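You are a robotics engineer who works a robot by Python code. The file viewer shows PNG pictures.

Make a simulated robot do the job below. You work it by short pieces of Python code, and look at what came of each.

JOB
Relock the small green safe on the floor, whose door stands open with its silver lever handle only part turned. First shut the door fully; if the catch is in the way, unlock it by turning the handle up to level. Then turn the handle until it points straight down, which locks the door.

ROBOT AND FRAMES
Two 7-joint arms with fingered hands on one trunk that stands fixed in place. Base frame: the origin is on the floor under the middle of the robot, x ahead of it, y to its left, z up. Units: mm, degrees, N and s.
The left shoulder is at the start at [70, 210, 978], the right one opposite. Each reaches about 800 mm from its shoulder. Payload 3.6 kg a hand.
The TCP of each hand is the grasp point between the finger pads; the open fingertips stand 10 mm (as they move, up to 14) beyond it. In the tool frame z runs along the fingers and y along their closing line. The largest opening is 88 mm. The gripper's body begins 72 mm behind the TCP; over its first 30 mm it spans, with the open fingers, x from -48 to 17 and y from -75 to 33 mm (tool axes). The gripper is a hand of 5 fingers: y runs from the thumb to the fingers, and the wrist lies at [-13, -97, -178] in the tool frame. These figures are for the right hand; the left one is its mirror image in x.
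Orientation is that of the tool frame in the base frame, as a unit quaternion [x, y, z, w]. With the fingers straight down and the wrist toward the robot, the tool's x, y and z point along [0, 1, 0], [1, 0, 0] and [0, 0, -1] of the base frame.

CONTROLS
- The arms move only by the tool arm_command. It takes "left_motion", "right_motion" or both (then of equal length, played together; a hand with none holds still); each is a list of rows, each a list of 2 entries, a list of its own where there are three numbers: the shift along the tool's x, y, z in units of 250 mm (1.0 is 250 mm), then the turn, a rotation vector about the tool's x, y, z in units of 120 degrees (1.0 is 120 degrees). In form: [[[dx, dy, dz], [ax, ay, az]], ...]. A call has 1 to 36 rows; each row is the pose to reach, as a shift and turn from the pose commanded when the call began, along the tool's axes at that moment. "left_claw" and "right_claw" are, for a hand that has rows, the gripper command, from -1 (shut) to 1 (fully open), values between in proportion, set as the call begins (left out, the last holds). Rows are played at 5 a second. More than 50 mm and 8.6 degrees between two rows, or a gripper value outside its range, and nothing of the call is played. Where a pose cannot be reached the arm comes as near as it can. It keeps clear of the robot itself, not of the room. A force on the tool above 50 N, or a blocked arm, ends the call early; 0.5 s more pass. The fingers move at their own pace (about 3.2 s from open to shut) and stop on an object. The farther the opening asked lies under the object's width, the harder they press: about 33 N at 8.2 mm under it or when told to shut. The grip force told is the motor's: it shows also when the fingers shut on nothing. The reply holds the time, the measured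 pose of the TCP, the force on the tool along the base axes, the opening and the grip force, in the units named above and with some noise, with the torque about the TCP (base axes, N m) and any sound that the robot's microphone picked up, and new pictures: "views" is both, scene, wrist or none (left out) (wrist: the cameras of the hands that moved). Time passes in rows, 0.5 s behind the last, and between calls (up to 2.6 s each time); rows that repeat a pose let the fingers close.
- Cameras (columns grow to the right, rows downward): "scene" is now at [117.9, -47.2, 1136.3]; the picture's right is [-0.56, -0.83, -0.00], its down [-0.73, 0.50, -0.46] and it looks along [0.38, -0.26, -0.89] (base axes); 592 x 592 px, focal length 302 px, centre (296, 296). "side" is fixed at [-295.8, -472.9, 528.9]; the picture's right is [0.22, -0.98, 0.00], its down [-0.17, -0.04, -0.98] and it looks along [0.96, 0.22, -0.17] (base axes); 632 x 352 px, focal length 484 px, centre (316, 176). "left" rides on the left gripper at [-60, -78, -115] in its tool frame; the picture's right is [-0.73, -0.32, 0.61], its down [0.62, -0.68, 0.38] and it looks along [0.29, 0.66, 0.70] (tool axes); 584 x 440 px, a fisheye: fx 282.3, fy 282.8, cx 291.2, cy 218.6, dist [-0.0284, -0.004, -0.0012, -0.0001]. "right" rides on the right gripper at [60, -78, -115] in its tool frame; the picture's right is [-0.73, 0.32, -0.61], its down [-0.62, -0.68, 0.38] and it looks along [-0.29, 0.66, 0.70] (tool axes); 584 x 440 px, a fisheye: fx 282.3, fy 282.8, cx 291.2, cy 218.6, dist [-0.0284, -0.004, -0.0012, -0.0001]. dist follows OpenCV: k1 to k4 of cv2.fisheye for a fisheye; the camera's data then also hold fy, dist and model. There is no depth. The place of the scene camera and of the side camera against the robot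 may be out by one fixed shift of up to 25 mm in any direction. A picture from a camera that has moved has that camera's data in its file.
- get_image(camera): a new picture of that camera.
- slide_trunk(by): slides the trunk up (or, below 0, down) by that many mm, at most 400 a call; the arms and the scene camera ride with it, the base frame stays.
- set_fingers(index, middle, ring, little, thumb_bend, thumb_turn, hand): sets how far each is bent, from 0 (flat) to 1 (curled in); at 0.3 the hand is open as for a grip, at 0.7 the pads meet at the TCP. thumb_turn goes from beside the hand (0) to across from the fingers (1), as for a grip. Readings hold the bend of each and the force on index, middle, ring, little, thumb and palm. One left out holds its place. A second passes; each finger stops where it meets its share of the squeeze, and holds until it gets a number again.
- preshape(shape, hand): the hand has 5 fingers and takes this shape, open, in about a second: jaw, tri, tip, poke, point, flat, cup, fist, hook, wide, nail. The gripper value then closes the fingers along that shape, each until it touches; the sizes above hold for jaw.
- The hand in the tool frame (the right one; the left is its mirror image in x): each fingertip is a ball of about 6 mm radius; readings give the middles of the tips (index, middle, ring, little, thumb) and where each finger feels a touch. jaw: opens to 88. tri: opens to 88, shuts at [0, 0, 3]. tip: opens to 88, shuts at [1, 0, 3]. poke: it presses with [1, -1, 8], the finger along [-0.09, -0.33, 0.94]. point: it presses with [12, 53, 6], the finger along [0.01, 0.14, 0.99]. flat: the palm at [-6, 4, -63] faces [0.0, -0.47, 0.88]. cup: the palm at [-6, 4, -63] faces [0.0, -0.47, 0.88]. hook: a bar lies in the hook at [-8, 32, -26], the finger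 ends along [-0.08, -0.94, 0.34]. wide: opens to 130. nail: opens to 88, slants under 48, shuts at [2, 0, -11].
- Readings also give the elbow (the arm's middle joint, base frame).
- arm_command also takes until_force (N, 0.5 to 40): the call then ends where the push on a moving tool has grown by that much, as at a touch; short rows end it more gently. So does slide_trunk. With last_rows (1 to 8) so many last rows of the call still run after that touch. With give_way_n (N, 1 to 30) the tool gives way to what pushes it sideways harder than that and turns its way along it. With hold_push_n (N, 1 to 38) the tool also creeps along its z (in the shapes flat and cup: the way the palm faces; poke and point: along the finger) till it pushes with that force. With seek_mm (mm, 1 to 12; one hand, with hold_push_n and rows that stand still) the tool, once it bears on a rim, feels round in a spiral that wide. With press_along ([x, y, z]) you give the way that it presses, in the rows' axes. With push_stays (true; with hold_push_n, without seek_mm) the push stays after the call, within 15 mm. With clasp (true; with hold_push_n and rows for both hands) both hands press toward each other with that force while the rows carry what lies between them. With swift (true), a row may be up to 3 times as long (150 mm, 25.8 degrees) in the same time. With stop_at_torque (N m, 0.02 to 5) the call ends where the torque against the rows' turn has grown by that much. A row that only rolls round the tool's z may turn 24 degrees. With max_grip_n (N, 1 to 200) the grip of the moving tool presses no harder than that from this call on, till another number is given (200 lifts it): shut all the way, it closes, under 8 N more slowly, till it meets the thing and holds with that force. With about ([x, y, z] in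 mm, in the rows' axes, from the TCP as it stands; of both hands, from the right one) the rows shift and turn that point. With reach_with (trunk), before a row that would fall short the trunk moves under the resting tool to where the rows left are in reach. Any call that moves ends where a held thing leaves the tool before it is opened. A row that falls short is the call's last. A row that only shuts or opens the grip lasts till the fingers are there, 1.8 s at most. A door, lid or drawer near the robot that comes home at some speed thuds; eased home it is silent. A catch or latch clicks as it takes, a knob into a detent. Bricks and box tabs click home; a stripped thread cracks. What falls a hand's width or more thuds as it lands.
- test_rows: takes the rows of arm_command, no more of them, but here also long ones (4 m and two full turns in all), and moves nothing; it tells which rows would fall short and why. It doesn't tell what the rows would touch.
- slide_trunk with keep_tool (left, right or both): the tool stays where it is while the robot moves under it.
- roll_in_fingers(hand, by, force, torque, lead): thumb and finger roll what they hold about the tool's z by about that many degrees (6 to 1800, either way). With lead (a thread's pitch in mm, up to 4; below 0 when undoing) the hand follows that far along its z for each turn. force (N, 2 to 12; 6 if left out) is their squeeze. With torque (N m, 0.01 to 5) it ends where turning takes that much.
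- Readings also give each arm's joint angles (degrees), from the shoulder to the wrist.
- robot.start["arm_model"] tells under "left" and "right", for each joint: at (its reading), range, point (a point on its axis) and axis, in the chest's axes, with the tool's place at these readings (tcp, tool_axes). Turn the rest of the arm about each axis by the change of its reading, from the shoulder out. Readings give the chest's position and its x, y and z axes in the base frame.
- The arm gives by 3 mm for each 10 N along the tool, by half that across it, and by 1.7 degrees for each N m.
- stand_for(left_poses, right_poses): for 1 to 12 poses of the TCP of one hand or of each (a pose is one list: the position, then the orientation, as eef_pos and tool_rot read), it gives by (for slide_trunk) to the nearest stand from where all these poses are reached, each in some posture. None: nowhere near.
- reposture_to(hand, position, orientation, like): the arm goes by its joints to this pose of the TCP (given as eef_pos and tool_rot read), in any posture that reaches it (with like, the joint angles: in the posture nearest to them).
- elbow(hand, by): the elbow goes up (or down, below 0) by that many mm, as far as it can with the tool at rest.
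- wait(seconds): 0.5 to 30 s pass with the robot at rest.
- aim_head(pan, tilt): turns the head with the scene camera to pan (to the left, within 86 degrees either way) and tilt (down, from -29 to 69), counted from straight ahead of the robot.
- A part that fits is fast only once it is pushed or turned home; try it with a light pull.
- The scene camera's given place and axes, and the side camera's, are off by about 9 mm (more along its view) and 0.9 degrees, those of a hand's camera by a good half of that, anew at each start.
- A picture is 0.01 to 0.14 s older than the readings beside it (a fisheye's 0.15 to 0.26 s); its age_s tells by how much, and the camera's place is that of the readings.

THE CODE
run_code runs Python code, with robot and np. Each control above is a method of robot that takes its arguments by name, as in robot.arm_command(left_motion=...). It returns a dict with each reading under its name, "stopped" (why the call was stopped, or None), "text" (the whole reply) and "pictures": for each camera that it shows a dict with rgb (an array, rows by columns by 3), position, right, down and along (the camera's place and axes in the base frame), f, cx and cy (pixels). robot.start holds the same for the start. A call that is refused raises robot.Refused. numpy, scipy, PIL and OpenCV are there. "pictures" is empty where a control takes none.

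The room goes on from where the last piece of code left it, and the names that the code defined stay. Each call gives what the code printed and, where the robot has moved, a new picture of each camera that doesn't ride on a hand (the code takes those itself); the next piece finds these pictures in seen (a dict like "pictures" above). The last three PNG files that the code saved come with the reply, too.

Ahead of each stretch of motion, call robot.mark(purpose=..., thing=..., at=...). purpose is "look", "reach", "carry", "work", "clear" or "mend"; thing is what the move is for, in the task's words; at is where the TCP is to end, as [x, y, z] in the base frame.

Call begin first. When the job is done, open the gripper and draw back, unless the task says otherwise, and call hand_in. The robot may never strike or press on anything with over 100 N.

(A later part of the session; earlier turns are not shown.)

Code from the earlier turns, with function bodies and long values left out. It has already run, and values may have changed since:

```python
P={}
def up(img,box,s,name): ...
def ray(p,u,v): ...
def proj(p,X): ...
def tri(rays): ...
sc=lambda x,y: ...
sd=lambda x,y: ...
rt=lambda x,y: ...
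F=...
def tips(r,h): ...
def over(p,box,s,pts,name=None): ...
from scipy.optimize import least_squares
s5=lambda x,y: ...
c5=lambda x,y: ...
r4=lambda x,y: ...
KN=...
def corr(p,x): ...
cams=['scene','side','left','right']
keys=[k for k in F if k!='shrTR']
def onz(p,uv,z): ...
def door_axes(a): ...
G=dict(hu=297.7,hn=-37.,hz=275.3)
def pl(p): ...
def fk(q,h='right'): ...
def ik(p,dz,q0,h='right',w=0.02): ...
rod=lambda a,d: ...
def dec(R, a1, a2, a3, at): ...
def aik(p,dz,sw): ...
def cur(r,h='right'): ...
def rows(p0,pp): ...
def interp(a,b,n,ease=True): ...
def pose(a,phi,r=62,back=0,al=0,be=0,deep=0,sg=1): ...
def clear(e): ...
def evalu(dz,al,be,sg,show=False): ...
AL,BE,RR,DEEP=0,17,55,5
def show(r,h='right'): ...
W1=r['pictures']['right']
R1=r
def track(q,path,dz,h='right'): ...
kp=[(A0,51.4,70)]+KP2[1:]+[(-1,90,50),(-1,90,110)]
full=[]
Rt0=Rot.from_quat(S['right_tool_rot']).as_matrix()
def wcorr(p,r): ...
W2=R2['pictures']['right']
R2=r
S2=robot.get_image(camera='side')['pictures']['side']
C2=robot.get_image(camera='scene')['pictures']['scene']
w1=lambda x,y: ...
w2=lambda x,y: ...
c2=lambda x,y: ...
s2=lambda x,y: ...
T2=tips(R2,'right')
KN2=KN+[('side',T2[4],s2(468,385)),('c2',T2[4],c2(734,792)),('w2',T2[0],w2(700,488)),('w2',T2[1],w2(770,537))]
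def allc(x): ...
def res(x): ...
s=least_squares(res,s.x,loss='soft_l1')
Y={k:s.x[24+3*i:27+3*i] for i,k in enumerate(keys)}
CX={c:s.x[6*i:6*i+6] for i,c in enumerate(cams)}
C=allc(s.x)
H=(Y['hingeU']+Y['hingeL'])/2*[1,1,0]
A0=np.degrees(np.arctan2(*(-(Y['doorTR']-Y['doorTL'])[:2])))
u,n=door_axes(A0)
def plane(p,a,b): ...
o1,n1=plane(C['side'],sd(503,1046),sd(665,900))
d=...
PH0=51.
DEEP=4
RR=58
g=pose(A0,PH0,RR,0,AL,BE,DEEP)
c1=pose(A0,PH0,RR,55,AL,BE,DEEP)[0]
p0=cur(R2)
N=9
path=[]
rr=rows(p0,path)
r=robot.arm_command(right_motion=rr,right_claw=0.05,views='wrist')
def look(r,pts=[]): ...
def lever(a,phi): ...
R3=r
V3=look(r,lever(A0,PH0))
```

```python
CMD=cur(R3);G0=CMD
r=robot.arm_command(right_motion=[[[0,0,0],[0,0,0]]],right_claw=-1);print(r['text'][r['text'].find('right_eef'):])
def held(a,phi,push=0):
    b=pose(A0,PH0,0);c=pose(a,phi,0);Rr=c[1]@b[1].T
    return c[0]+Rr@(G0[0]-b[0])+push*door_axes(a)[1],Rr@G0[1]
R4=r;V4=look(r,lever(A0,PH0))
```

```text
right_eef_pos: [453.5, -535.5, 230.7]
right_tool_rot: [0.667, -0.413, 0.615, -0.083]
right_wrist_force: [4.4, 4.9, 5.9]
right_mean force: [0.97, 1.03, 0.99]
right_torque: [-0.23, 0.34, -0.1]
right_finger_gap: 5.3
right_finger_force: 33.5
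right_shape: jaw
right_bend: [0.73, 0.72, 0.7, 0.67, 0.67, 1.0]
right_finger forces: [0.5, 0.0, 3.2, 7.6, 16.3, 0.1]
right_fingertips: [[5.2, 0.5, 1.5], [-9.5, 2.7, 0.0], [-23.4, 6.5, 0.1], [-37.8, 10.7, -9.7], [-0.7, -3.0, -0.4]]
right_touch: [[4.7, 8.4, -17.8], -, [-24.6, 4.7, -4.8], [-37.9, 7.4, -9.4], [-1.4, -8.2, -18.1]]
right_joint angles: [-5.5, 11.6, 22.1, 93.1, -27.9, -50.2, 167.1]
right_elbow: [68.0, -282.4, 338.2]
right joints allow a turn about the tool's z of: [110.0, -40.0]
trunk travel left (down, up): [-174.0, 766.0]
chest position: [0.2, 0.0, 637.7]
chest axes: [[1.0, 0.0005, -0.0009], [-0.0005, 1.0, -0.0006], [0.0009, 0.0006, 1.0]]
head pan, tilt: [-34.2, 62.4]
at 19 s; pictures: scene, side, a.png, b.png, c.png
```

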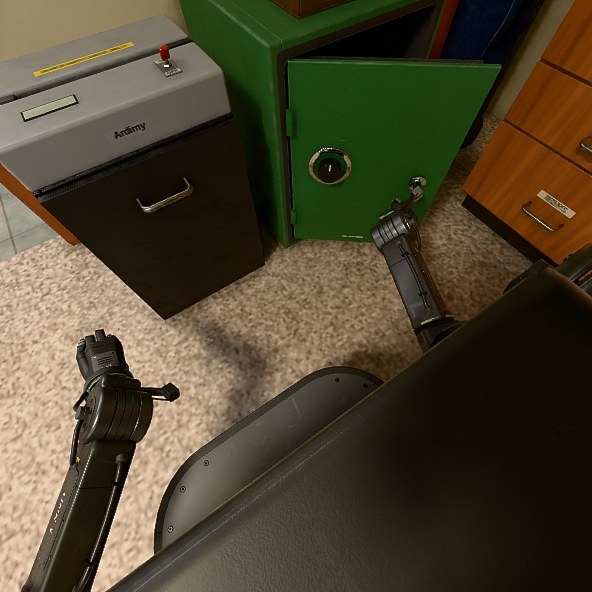

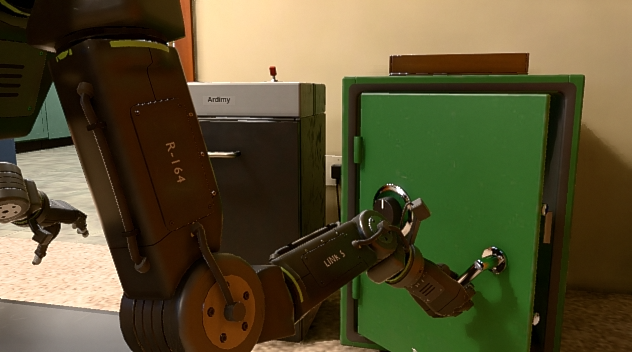

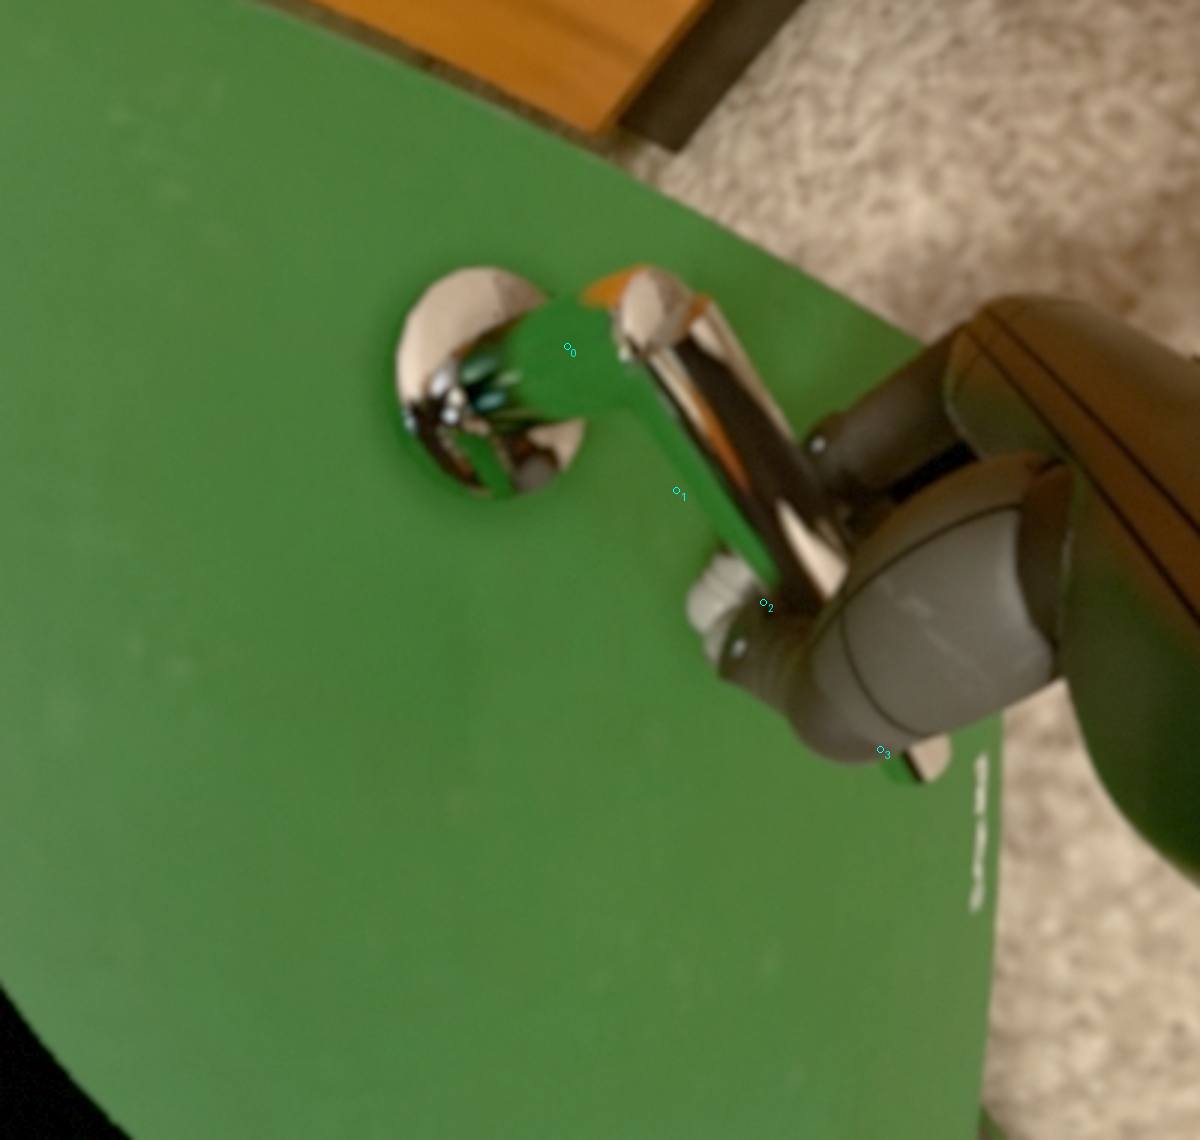

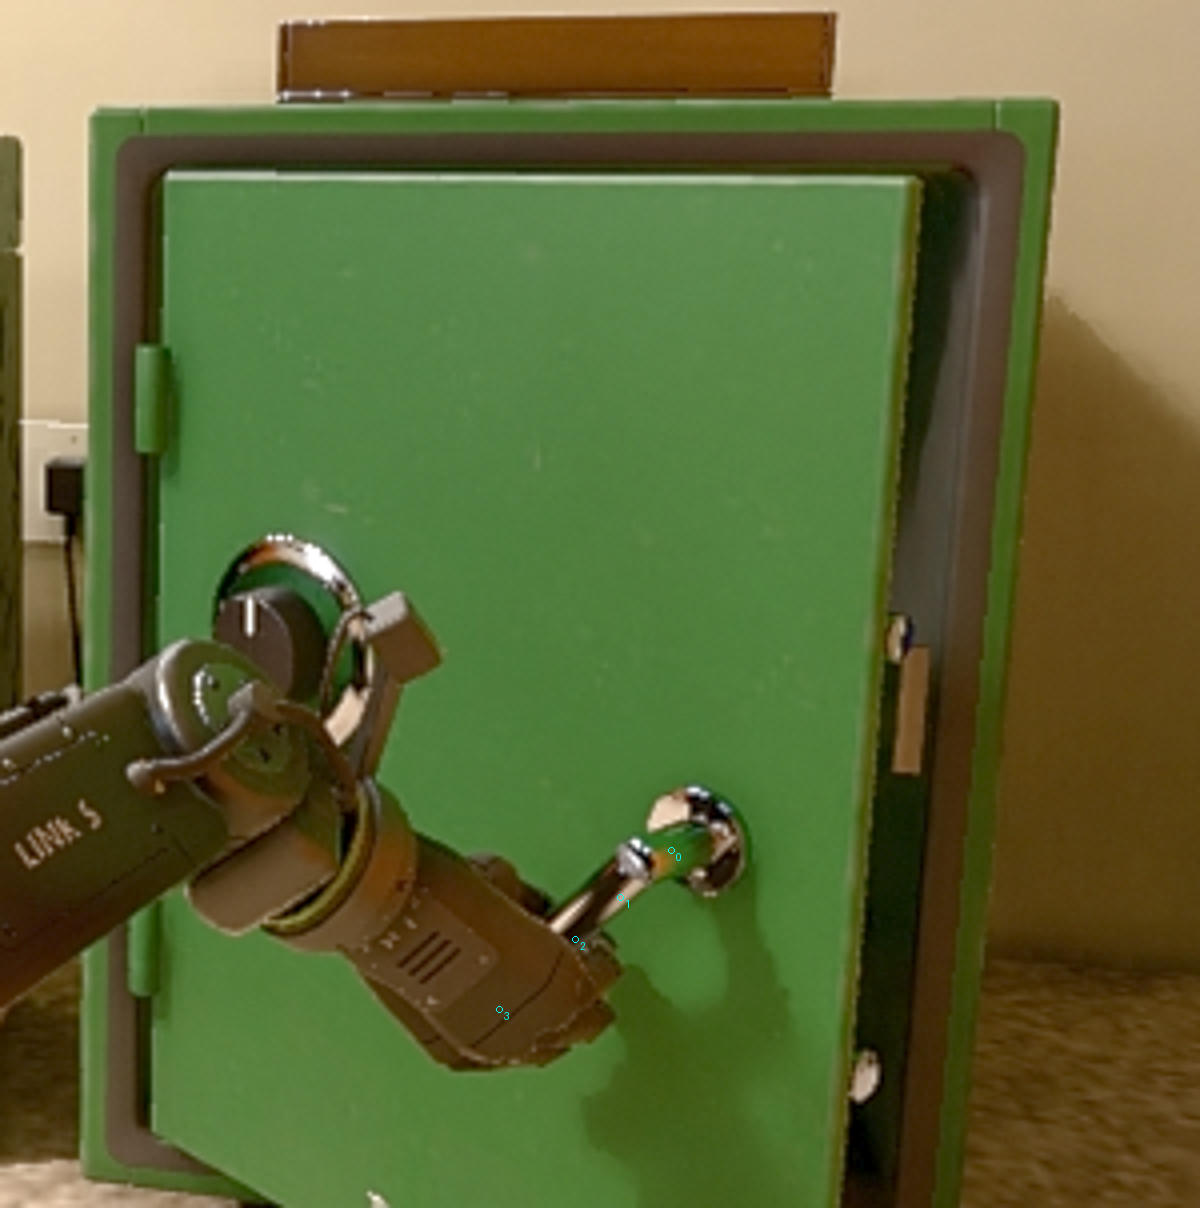

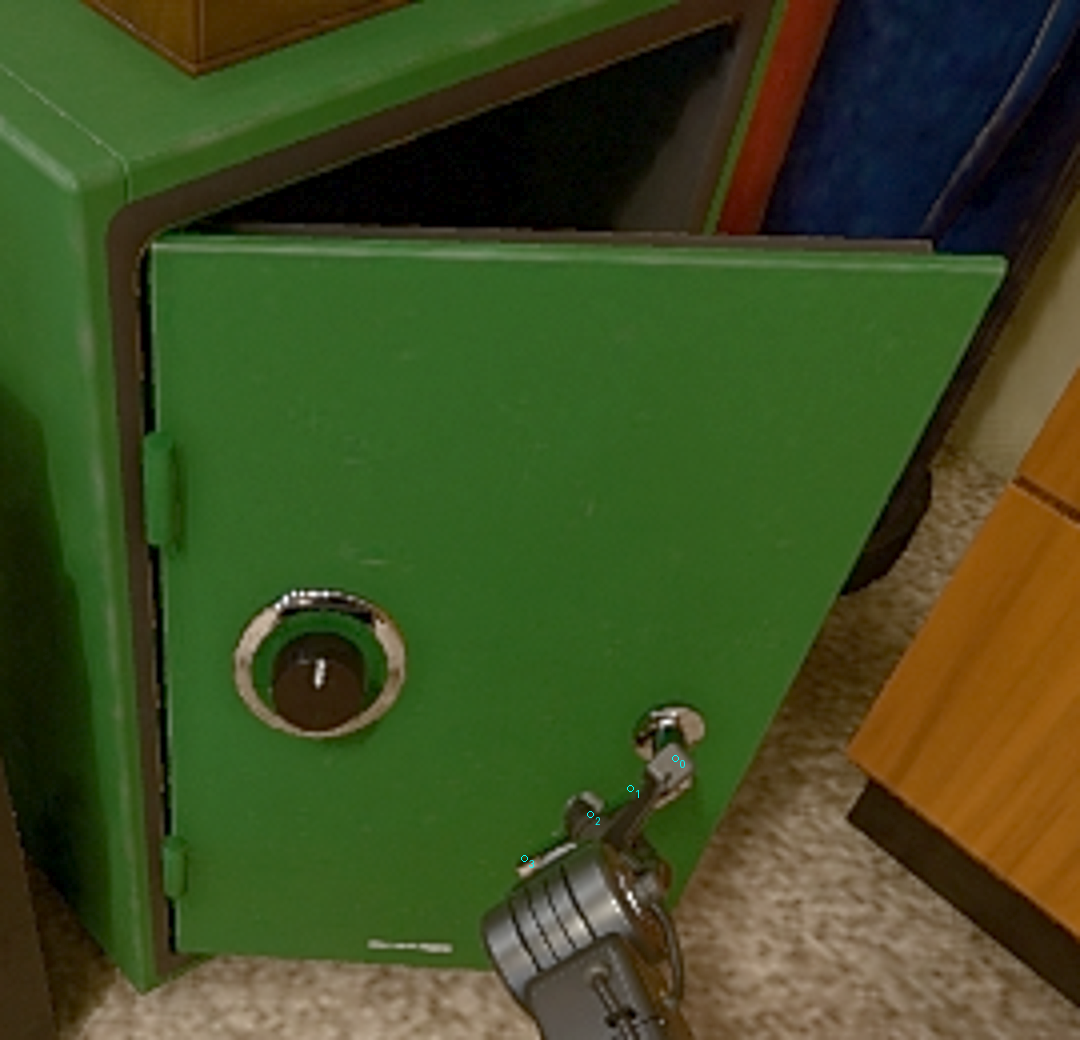

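```python
wv=lambda x,y:(40+x/3-.5,60+y/3-.5);sv=lambda x,y:(320+x/4-.5,50+y/4-.5);cv=lambda x,y:(250+x/4-.5,y/4-.5)
def dpt(a,uu,nn,z):
    u,n=door_axes(a);return H+uu*u+nn*n+[0,0,z]
def fit_a(p,uv,uu,nn,z):
    s=least_squares(lambda a:proj(p,dpt(a[0],uu,nn,z))-uv,[20.]);return round(s.x[0],2),s.fun
print(fit_a(V3['scene'],cv(990,236),354.4,7.5,515.6),fit_a(V4['scene'],cv(1007,269),354.4,7.5,515.6))
print(fit_a(V3['w'],wv(415,423),297.3,0.4,275.3),fit_a(V4['w'],wv(490,383),297.3,.4,275.3))
def lev_ang(p,uv,a,nn=-42):
    u,n=door_axes(a);o,d=ray(p,*uv);hub=dpt(a,G['hu'],nn,G['hz']);x=o+d*((hub-o)@n)/(d@n)-hub
    return round(np.degrees(np.arctan2(-x[2],-x@u)),1),round(np.linalg.norm(x),1)
print(lev_ang(V4['w'],wv(940,768),38.3),lev_ang(V4['scene'],cv(522,872),38.3),lev_ang(V3['scene'],cv(524,853),A0),lev_ang(V4['side'],sv(560,925),38.3))
A1=38.3;PH1=51
def held(a,phi,push=0):
    b=pose(A1,PH1,0);c=pose(a,phi,0);Rr=c[1]@b[1].T
    return c[0]+Rr@(G0[0]-b[0])+push*door_axes(a)[1],Rr@G0[1]
G0=cur(R4)
for dz in(-340,-400,-430,-460):
    print(dz)
    for k in[(A1,51),(A1,25),(A1,0),(25,0),(15,0),(8,0),(-1,0),(-1,45),(-1,75),(-1,93)]:
        r_=aik(held(*k),dz,25);print('  ',k,(r_[0].round(),r_[2].round(),round(clear(r_[2]))) if r_ else None)
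print(clear([-1,-294,350]))
```

```text
(np.float64(34.62), array([-0.06,  0.03])) (np.float64(38.49), array([-0.28,  0.12]))
(np.float64(34.42), array([0.51, 1.08])) (np.float64(38.54), array([0.28, 0.8 ]))
(np.float64(48.8), np.float64(103.6)) (np.float64(48.3), np.float64(104.7)) (np.float64(47.8), np.float64(104.0)) (np.float64(48.4), np.float64(43.6))
-340
   (38.3, 51) (array([ -7.,  16.,  18.,  93., -27., -53., 173.]), array([  62., -305.,  345.]), 66)
   (38.3, 25) (array([ -9.,  16.,  24.,  99.,  -1., -48., 173.]), array([  51., -308.,  346.]), 69)
   (38.3, 0) (array([-11.,  16.,  31., 101.,  26., -44., 170.]), array([  42., -309.,  347.]), 70)
   (25, 0) (array([ -1.,  24.,  33.,  83.,  50., -47., 142.]), array([  92., -350.,  365.]), 111)
   (15, 0) (array([ 10.,  32.,  29.,  64.,  64., -51., 122.]), array([ 141., -383.,  393.]), 156)
   (8, 0) (array([ 22.,  37.,  23.,  46.,  74., -54., 107.]), array([ 185., -404.,  427.]), 202)
   (-1, 0) None
   (-1, 45) (array([  38.,   36.,    9.,   20., -106.,   26., -121.]), array([ 244., -394.,  461.]), 235)
   (-1, 75) None
   (-1, 93) None
-400
   (38.3, 51) (array([ -7.,  18.,  20., 104., -21., -62., 166.]), array([  61., -315.,  288.]), 38)
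   (38.3, 25) (array([ -9.,  18.,  26., 109.,   2., -59., 171.]), array([  53., -319.,  290.]), 43)
   (38.3, 0) (array([-10.,  18.,  33., 110.,  26., -55., 174.]), array([  45., -322.,  292.]), 46)
   (25, 0) (array([ -1.,  26.,  35.,  92.,  47., -56., 150.]), array([  91., -362.,  311.]), 90)
   (15, 0) (array([  9.,  33.,  31.,  75.,  59., -58., 133.]), array([ 134., -392.,  337.]), 130)
   (8, 0) (array([ 19.,  38.,  25.,  60.,  68., -60., 120.]), array([ 171., -410.,  366.]), 166)
   (-1, 0) (array([ 43.,  44.,   9.,  24.,  79., -62.,  96.]), array([ 242., -426.,  440.]), 241)
   (-1, 45) (array([ 27.,  36.,  16.,  48.,  49., -37.,  89.]), array([ 205., -397.,  373.]), 168)
   (-1, 75) (array([ 27.,  33.,  14.,  41.,  35., -13.,  76.]), array([ 211., -385.,  367.]), 157)
   (-1, 93) (array([34., 34., 10., 26., 12.,  7., 85.]), array([ 234., -385.,  384.]), 174)
-430
   (38.3, 51) (array([ -7.,  19.,  21., 108., -19., -67., 163.]), array([  64., -321.,  261.]), 36)
   (38.3, 25) (array([ -8.,  20.,  27., 113.,   4., -65., 170.]), array([  58., -327.,  263.]), 43)
   (38.3, 0) (array([ -9.,  20.,  34., 114.,  26., -60., 176.]), array([  50., -331.,  265.]), 47)
   (25, 0) (array([ -0.,  28.,  35.,  96.,  46., -60., 154.]), array([  93., -369.,  285.]), 89)
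   (15, 0) (array([  9.,  35.,  32.,  79.,  58., -61., 137.]), array([ 134., -398.,  312.]), 126)
   (8, 0) (array([ 19.,  39.,  26.,  64.,  66., -63., 125.]), array([ 169., -415.,  339.]), 157)
   (-1, 0) (array([ 39.,  44.,  12.,  36.,  76., -65., 105.]), array([ 228., -430.,  399.]), 214)
   (-1, 45) (array([ 25.,  37.,  17.,  55.,  45., -42.,  95.]), array([ 199., -401.,  343.]), 154)
   (-1, 75) (array([ 24.,  34.,  16.,  51.,  26., -19.,  86.]), array([ 199., -388.,  332.]), 139)
   (-1, 93) (array([ 27.,  34.,  14.,  41., -10.,  -3., 108.]), array([ 211., -386.,  338.]), 143)
-460
   (38.3, 51) (array([ -6.,  21.,  21., 113., -16., -72., 160.]), array([  69., -328.,  233.]), 43)
   (38.3, 25) (array([ -6.,  22.,  28., 116.,   5., -71., 170.]), array([  66., -336.,  237.]), 51)
   (38.3, 0) (array([ -8.,  22.,  35., 117.,  27., -65., 178.]), array([  57., -341.,  240.]), 56)
   (25, 0) (array([  1.,  30.,  36.,  99.,  45., -64., 157.]), array([  97., -378.,  261.]), 94)
   (15, 0) (array([ 10.,  36.,  32.,  83.,  57., -65., 141.]), array([ 136., -405.,  288.]), 126)
   (8, 0) (array([ 19.,  41.,  27.,  68.,  65., -66., 129.]), array([ 168., -420.,  315.]), 153)
   (-1, 0) (array([ 38.,  45.,  13.,  43.,  74., -68., 111.]), array([ 221., -434.,  369.]), 200)
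   (-1, 45) (array([ 25.,  38.,  18.,  60.,  43., -47.,  99.]), array([ 196., -406.,  315.]), 147)
   (-1, 75) (array([ 23.,  35.,  17.,  57.,  23., -25.,  90.]), array([ 193., -392.,  301.]), 129)
   (-1, 93) (array([ 24.,  34.,  16.,  50.,   3., -10.,  94.]), array([ 200., -389.,  303.]), 129)
63.72657663724664
at 19 s; pictures: none, as the robot has not moved
```

```python
A1=38.5;PH1=49.5
G0=((CMD[0]+cur(R4)[0])/2,CMD[1])
def ez(N,k=.6): 
    t=np.arange(1,N+1)/N;return (1-k)*t+k*(3*t*t-2*t**3)
path=[held(A1,PH1*(1-t)) for t in ez(12)]
rr=rows(CMD,path);tx=robot.test_rows(right_motion=rr)['text'];print(tx)
def rtxt(r): print('stopped:',r['stopped'],r['time_s']);print(r['text'][r['text'].find('right_eef'):])
if tx.startswith('every'):
    robot.mark(purpose='work',thing='silver lever handle',at=path[-1][0].round().tolist())
    r=robot.arm_command(right_motion=rr);rtxt(r);CMD=path[-1];print(pl(CMD))
    R5=r;V5=look(r,lever(A1,0))
```

```text
every row is in reach
right fingertips at the last pose, as now bent (base frame): [[465.0, -524.0, 271.0], [469.0, -510.0, 270.0], [473.0, -497.0, 265.0], [470.0, -480.0, 260.0], [465.0, -517.0, 275.0]]
stopped: None 22.2
right_eef_pos: [462.0, -518.7, 263.1]
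right_tool_rot: [0.421, -0.549, 0.599, -0.403]
right_wrist_force: [-3.9, -5.1, -24.5]
right_torque: [-0.91, -0.42, 0.1]
right_finger_gap: 0.0
right_finger_force: 32.9
right_shape: jaw
right_bend: [0.74, 0.72, 0.66, 0.51, 0.81, 1.0]
right_finger forces: [22.7, 0.0, 10.6, 9.1, 1.5, 0.1]
right_fingertips: [[5.2, -5.4, -1.0], [-6.6, 2.4, 1.4], [-23.7, 12.5, -0.1], [-33.7, 29.9, -11.6], [0.7, 11.5, -6.2]]
right_touch: [[6.8, -3.6, 0.1], -, [-26.5, 25.2, -20.2], [-36.1, 29.2, -19.4], [2.0, -2.1, -29.9]]
right_joint angles: [-8.3, 10.4, 35.0, 99.7, 26.3, -44.0, 160.0]
right_elbow: [51.9, -284.2, 336.8]
right joints allow a turn about the tool's z of: [130.0, -60.0]
trunk travel left (down, up): [-174.0, 766.0]
chest position: [2.4, -2.4, 638.9]
chest axes: [[1.0, 0.0, -0.0034], [0.0, 1.0, 0.0033], [0.0034, -0.0033, 1.0]]
head pan, tilt: [-34.2, 62.4]
[465.49578531764354, -519.0077553166095, 273.67514898069146, 0.414119985774243, -0.5569804828409941, 0.5959286100357937, -0.403913939914632]
at 22 s; pictures: scene, side, a.png, b.png, c.png
```

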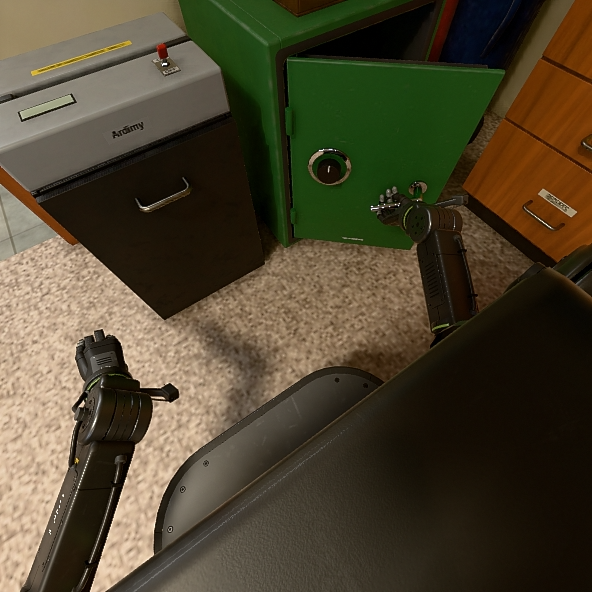

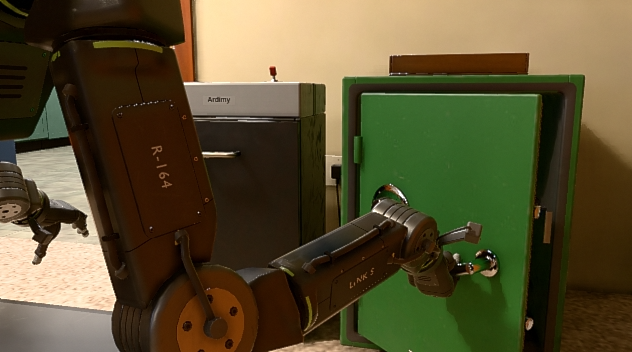

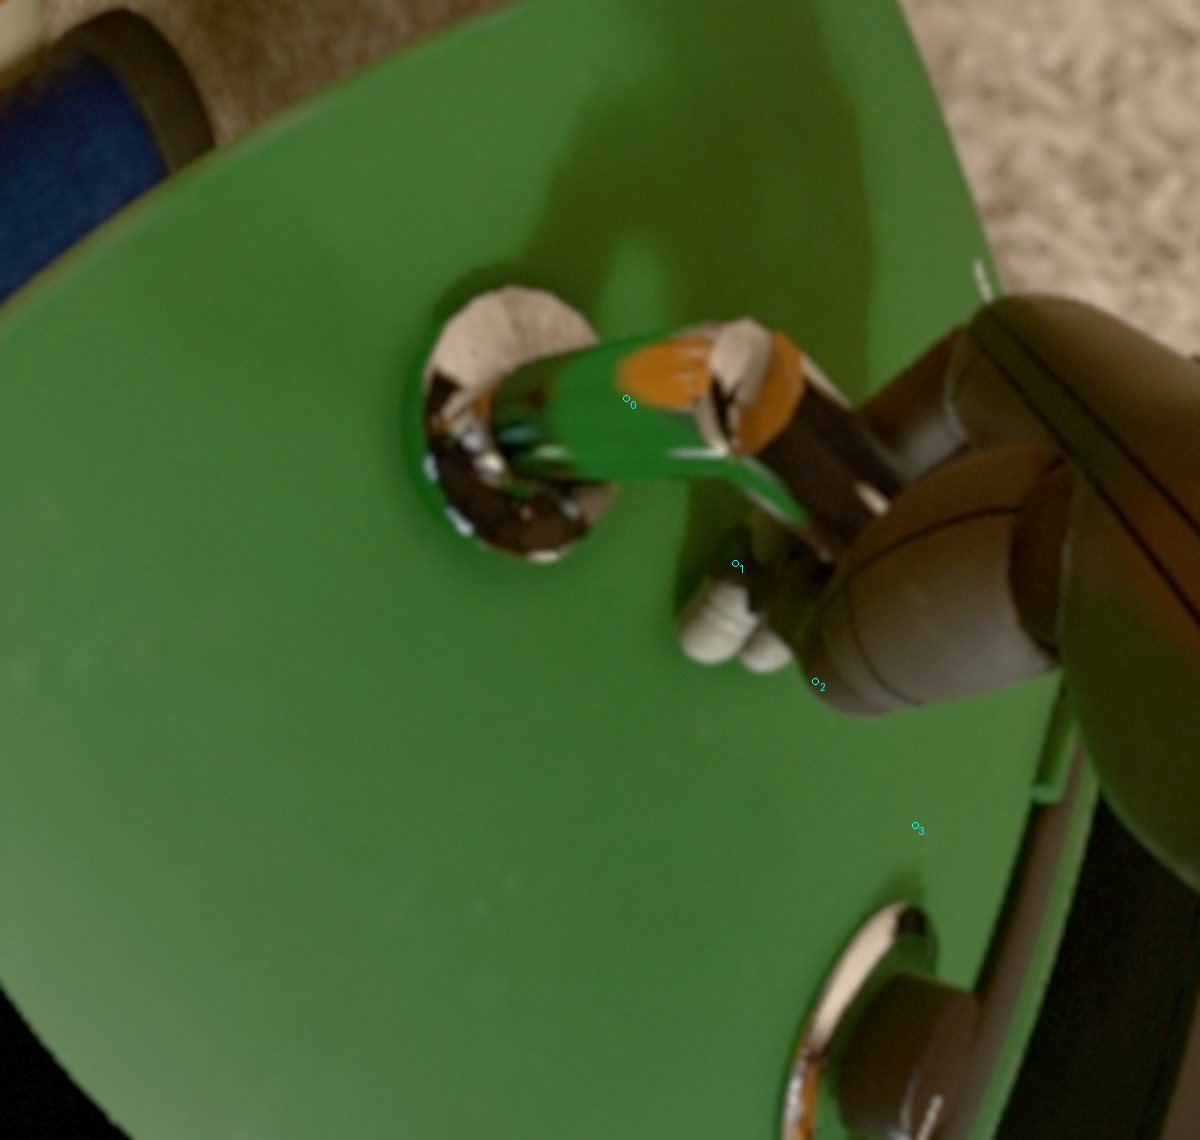

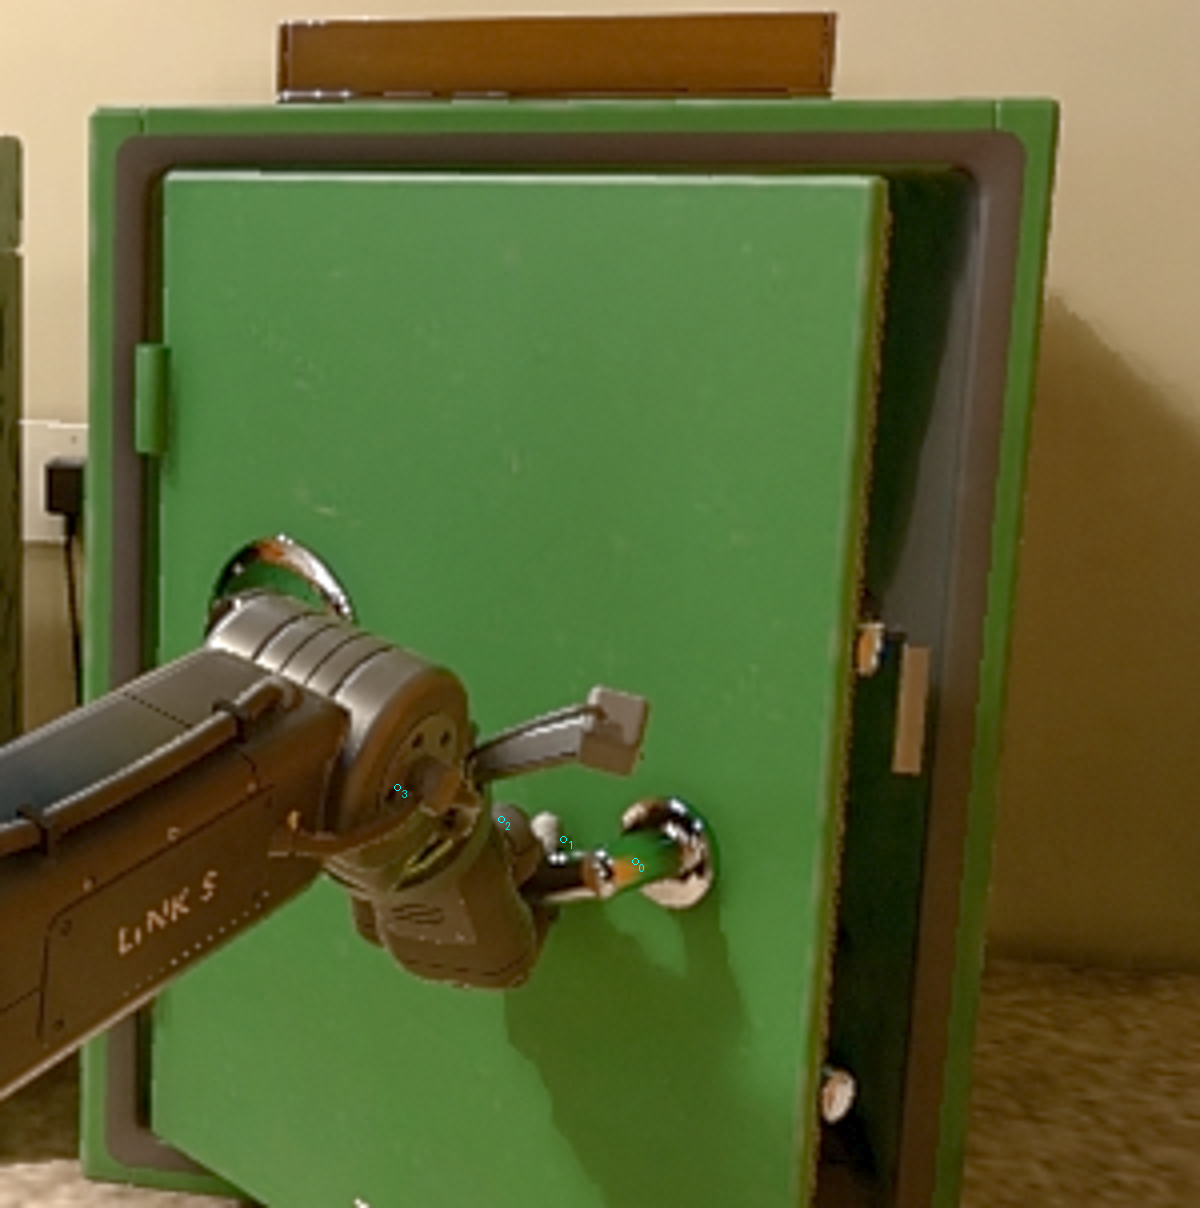

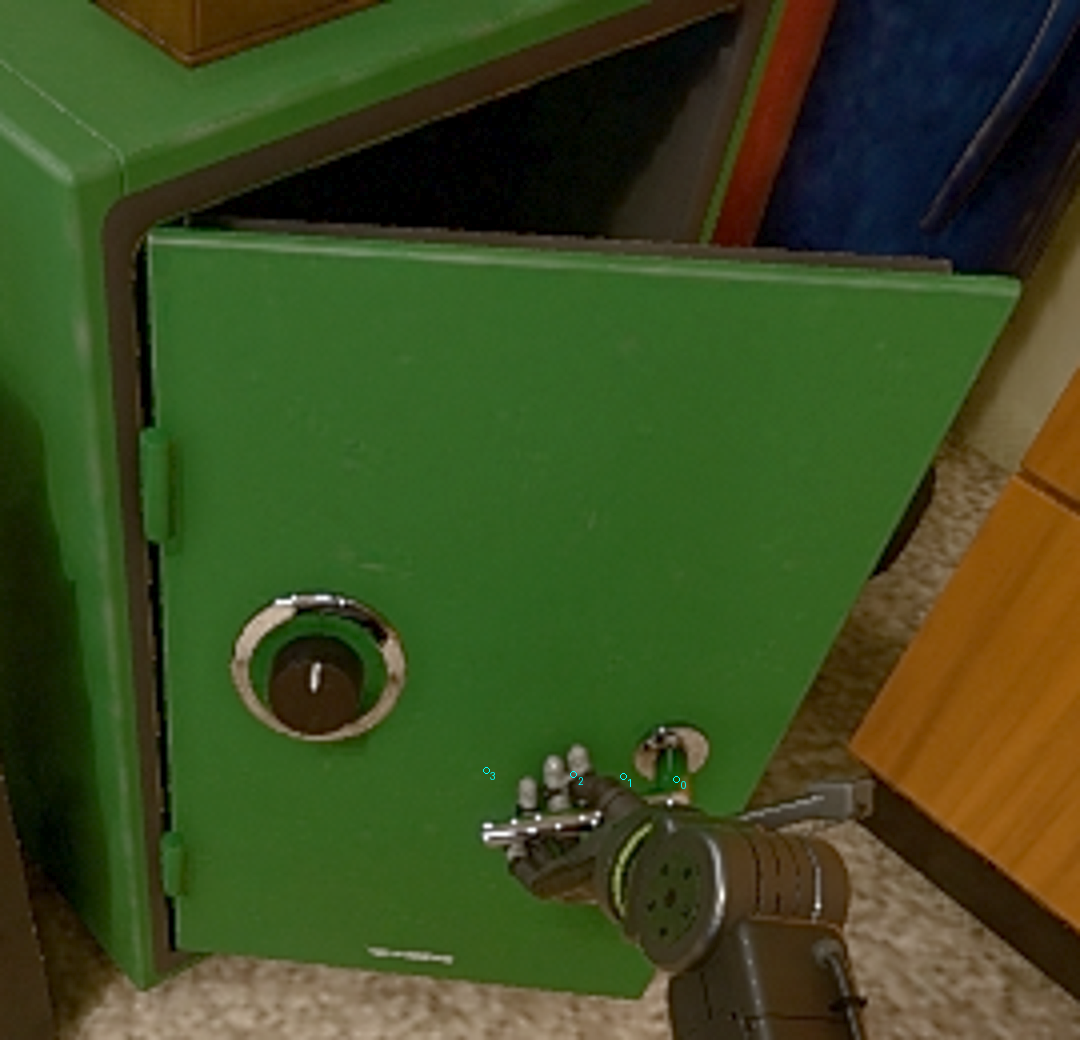

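```python
a5=fit_a(V5['scene'],cv(1021,290),354.4,7.5,515.6);print(a5,fit_a(V5['w'],wv(521,424),297.3,.4,275.3));a5=a5[0]
print(lev_ang(V5['scene'],cv(484,835),a5,-40),lev_ang(V5['side'],sv(530,884),a5,-40))
def indoor(x,a):
    u,n=door_axes(a);return np.array([(x-H)@u,(x-H)@n,x[2]])
for x in list(tips(R5,'right'))+[cur(R5)[0],CMD[0]]:print(indoor(x,a5))
def spindle(r,a):
    u,n=door_axes(a);f=np.array(r['right_wrist_force']);t=np.array(r['right_torque'])+np.cross((cur(r)[0]-pose(a,0,0)[0])/1000,f)
    return 'F u,n,z',np.array([f@u,f@n,f[2]]),'spindle torque',round(t@n,2)
print(spindle(R5,a5))
for rr_ in(0,40,60,80,105):print(rr_,cur(R5)[1].T@(pose(a5,22,rr_)[0]-cur(R5)[0]))
over(V5['scene'],(350,165,450,245),11,lever(a5,22),'c.png')
```

```text
(np.float64(41.93), array([ 0.07, -0.02])) (np.float64(41.74), array([0.12, 0.74]))
(np.float64(21.5), np.float64(106.3)) (np.float64(25.5), np.float64(32.5))
[246.51  -3.18 268.76]
[235.05  -5.12 260.36]
[220.36 -12.58 249.16]
[216.43 -25.95 230.71]
[245.12  -8.65 251.41]
[241.56  -3.97 263.1 ]
[239.45  -1.16 273.68]
('F u,n,z', array([  6.4 ,   0.51, -24.5 ]), 'spindle torque', np.float64(-1.84))
0 [ 37.93 -12.39 -54.14]
40 [  2.98   1.07 -40.09]
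60 [-14.49   7.79 -33.07]
80 [-31.97  14.52 -26.05]
105 [-53.81  22.93 -17.27]
at 22 s; pictures: c.png
```

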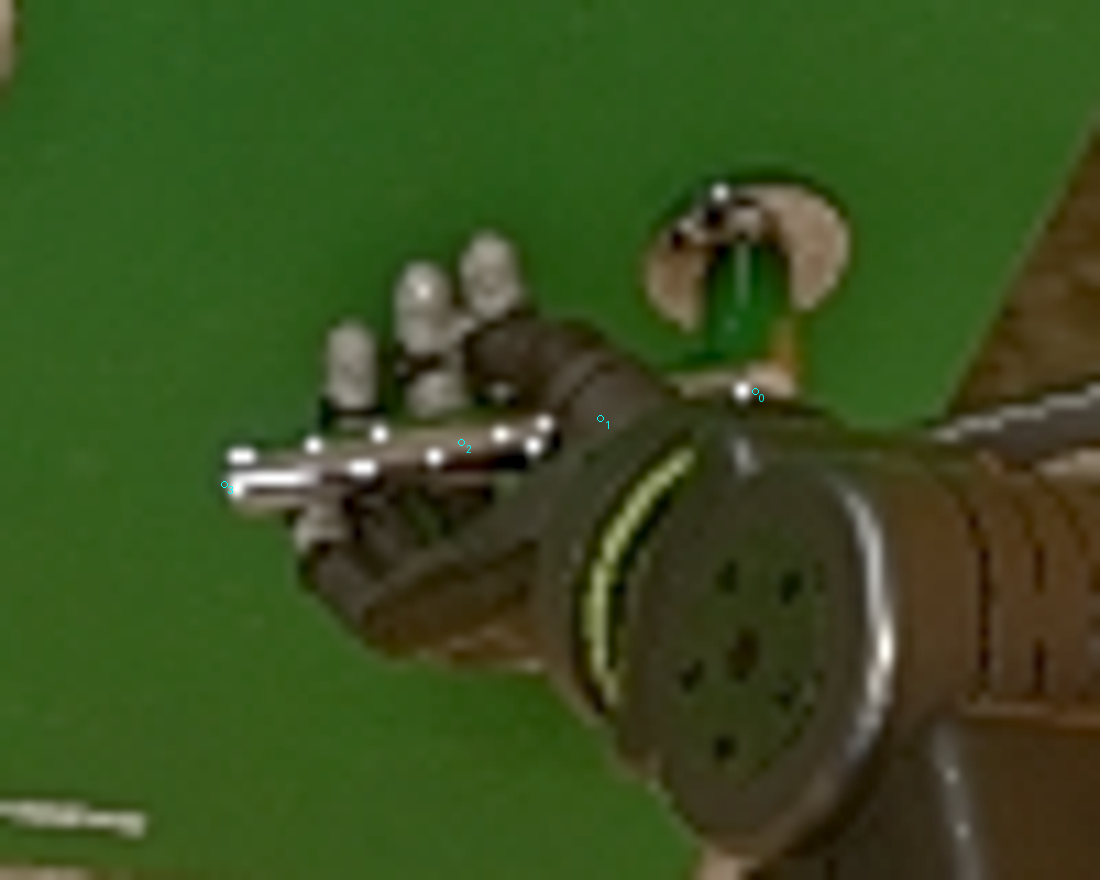

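```python
a5=41.85;u,n=door_axes(a5)
c0=pose(a5,22,72)[0]
path=[]
for t in ez(8,.3):
    c=pose(a5,22-23*t,72)[0];Rr=pose(a5,22-7*t,0)[1]@pose(a5,22,0)[1].T
    path.append((c+Rr@(CMD[0]-c0),Rr@CMD[1]))
rr=rows(CMD,path);tx=robot.test_rows(right_motion=rr)['text'];print(tx)
if tx.startswith('every'):
    robot.mark(purpose='work',thing='silver lever handle',at=path[-1][0].round().tolist())
    r=robot.arm_command(right_motion=rr,until_force=14);rtxt(r);CMD=path[-1];print(pl(CMD))
    R6=r;V6=look(r,lever(a5,0));print(spindle(r,a5))
```

```text
every row is in reach
right fingertips at the last pose, as now bent (base frame): [[464.0, -522.0, 304.0], [471.0, -511.0, 298.0], [476.0, -496.0, 289.0], [471.0, -481.0, 271.0], [462.0, -515.0, 287.0]]
stopped: stopped in row 6 (right hand): the force on the tool changed by as much as was asked; the commanded pose now lies on the row's line, as far along as the tool got 23.9
right_eef_pos: [462.8, -515.3, 276.5]
right_tool_rot: [0.388, -0.553, 0.6, -0.429]
right_wrist_force: [-1.2, -1.3, -21.6]
right_torque: [-0.35, -0.67, -0.03]
right_finger_gap: 0.0
right_finger_force: 33.3
right_shape: jaw
right_bend: [0.74, 0.72, 0.69, 0.54, 0.83, 1.0]
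right_finger forces: [30.3, 0.0, 3.1, 2.9, 1.0, 0.1]
right_fingertips: [[4.6, -2.7, -0.3], [-6.6, 2.4, 1.4], [-21.2, 8.9, -0.4], [-34.6, 25.5, -11.5], [1.4, 13.0, -6.0]]
right_touch: [[8.0, 13.5, -35.9], -, [-25.7, 21.3, -20.2], [-36.8, 25.0, -16.4], [0.1, 0.1, -29.9]]
right_joint angles: [-8.4, 9.3, 36.3, 101.3, 30.2, -43.6, 160.0]
right_elbow: [50.5, -273.1, 334.8]
right joints allow a turn about the tool's z of: [130.0, -60.0]
trunk travel left (down, up): [-174.0, 766.0]
chest position: [2.3, -2.0, 639.2]
chest axes: [[1.0, 0.0005, -0.0033], [-0.0005, 1.0, 0.0029], [0.0033, -0.0029, 1.0]]
head pan, tilt: [-34.2, 62.4]
stopped in row 6 (right hand): the force on the tool changed by as much as was asked; the commanded pose now lies on the row's line, as far along as the tool got
[466.9859937825984, -517.3439721919681, 300.6300980500716, 0.37070721536902224, -0.5665896430395919, 0.5863558938470378, -0.444678650965452]
('F u,n,z', array([  1.77,  -0.03, -21.6 ]), 'spindle torque', np.float64(-1.08))
at 24 s; pictures: scene, side, a.png, b.png, c.png
```

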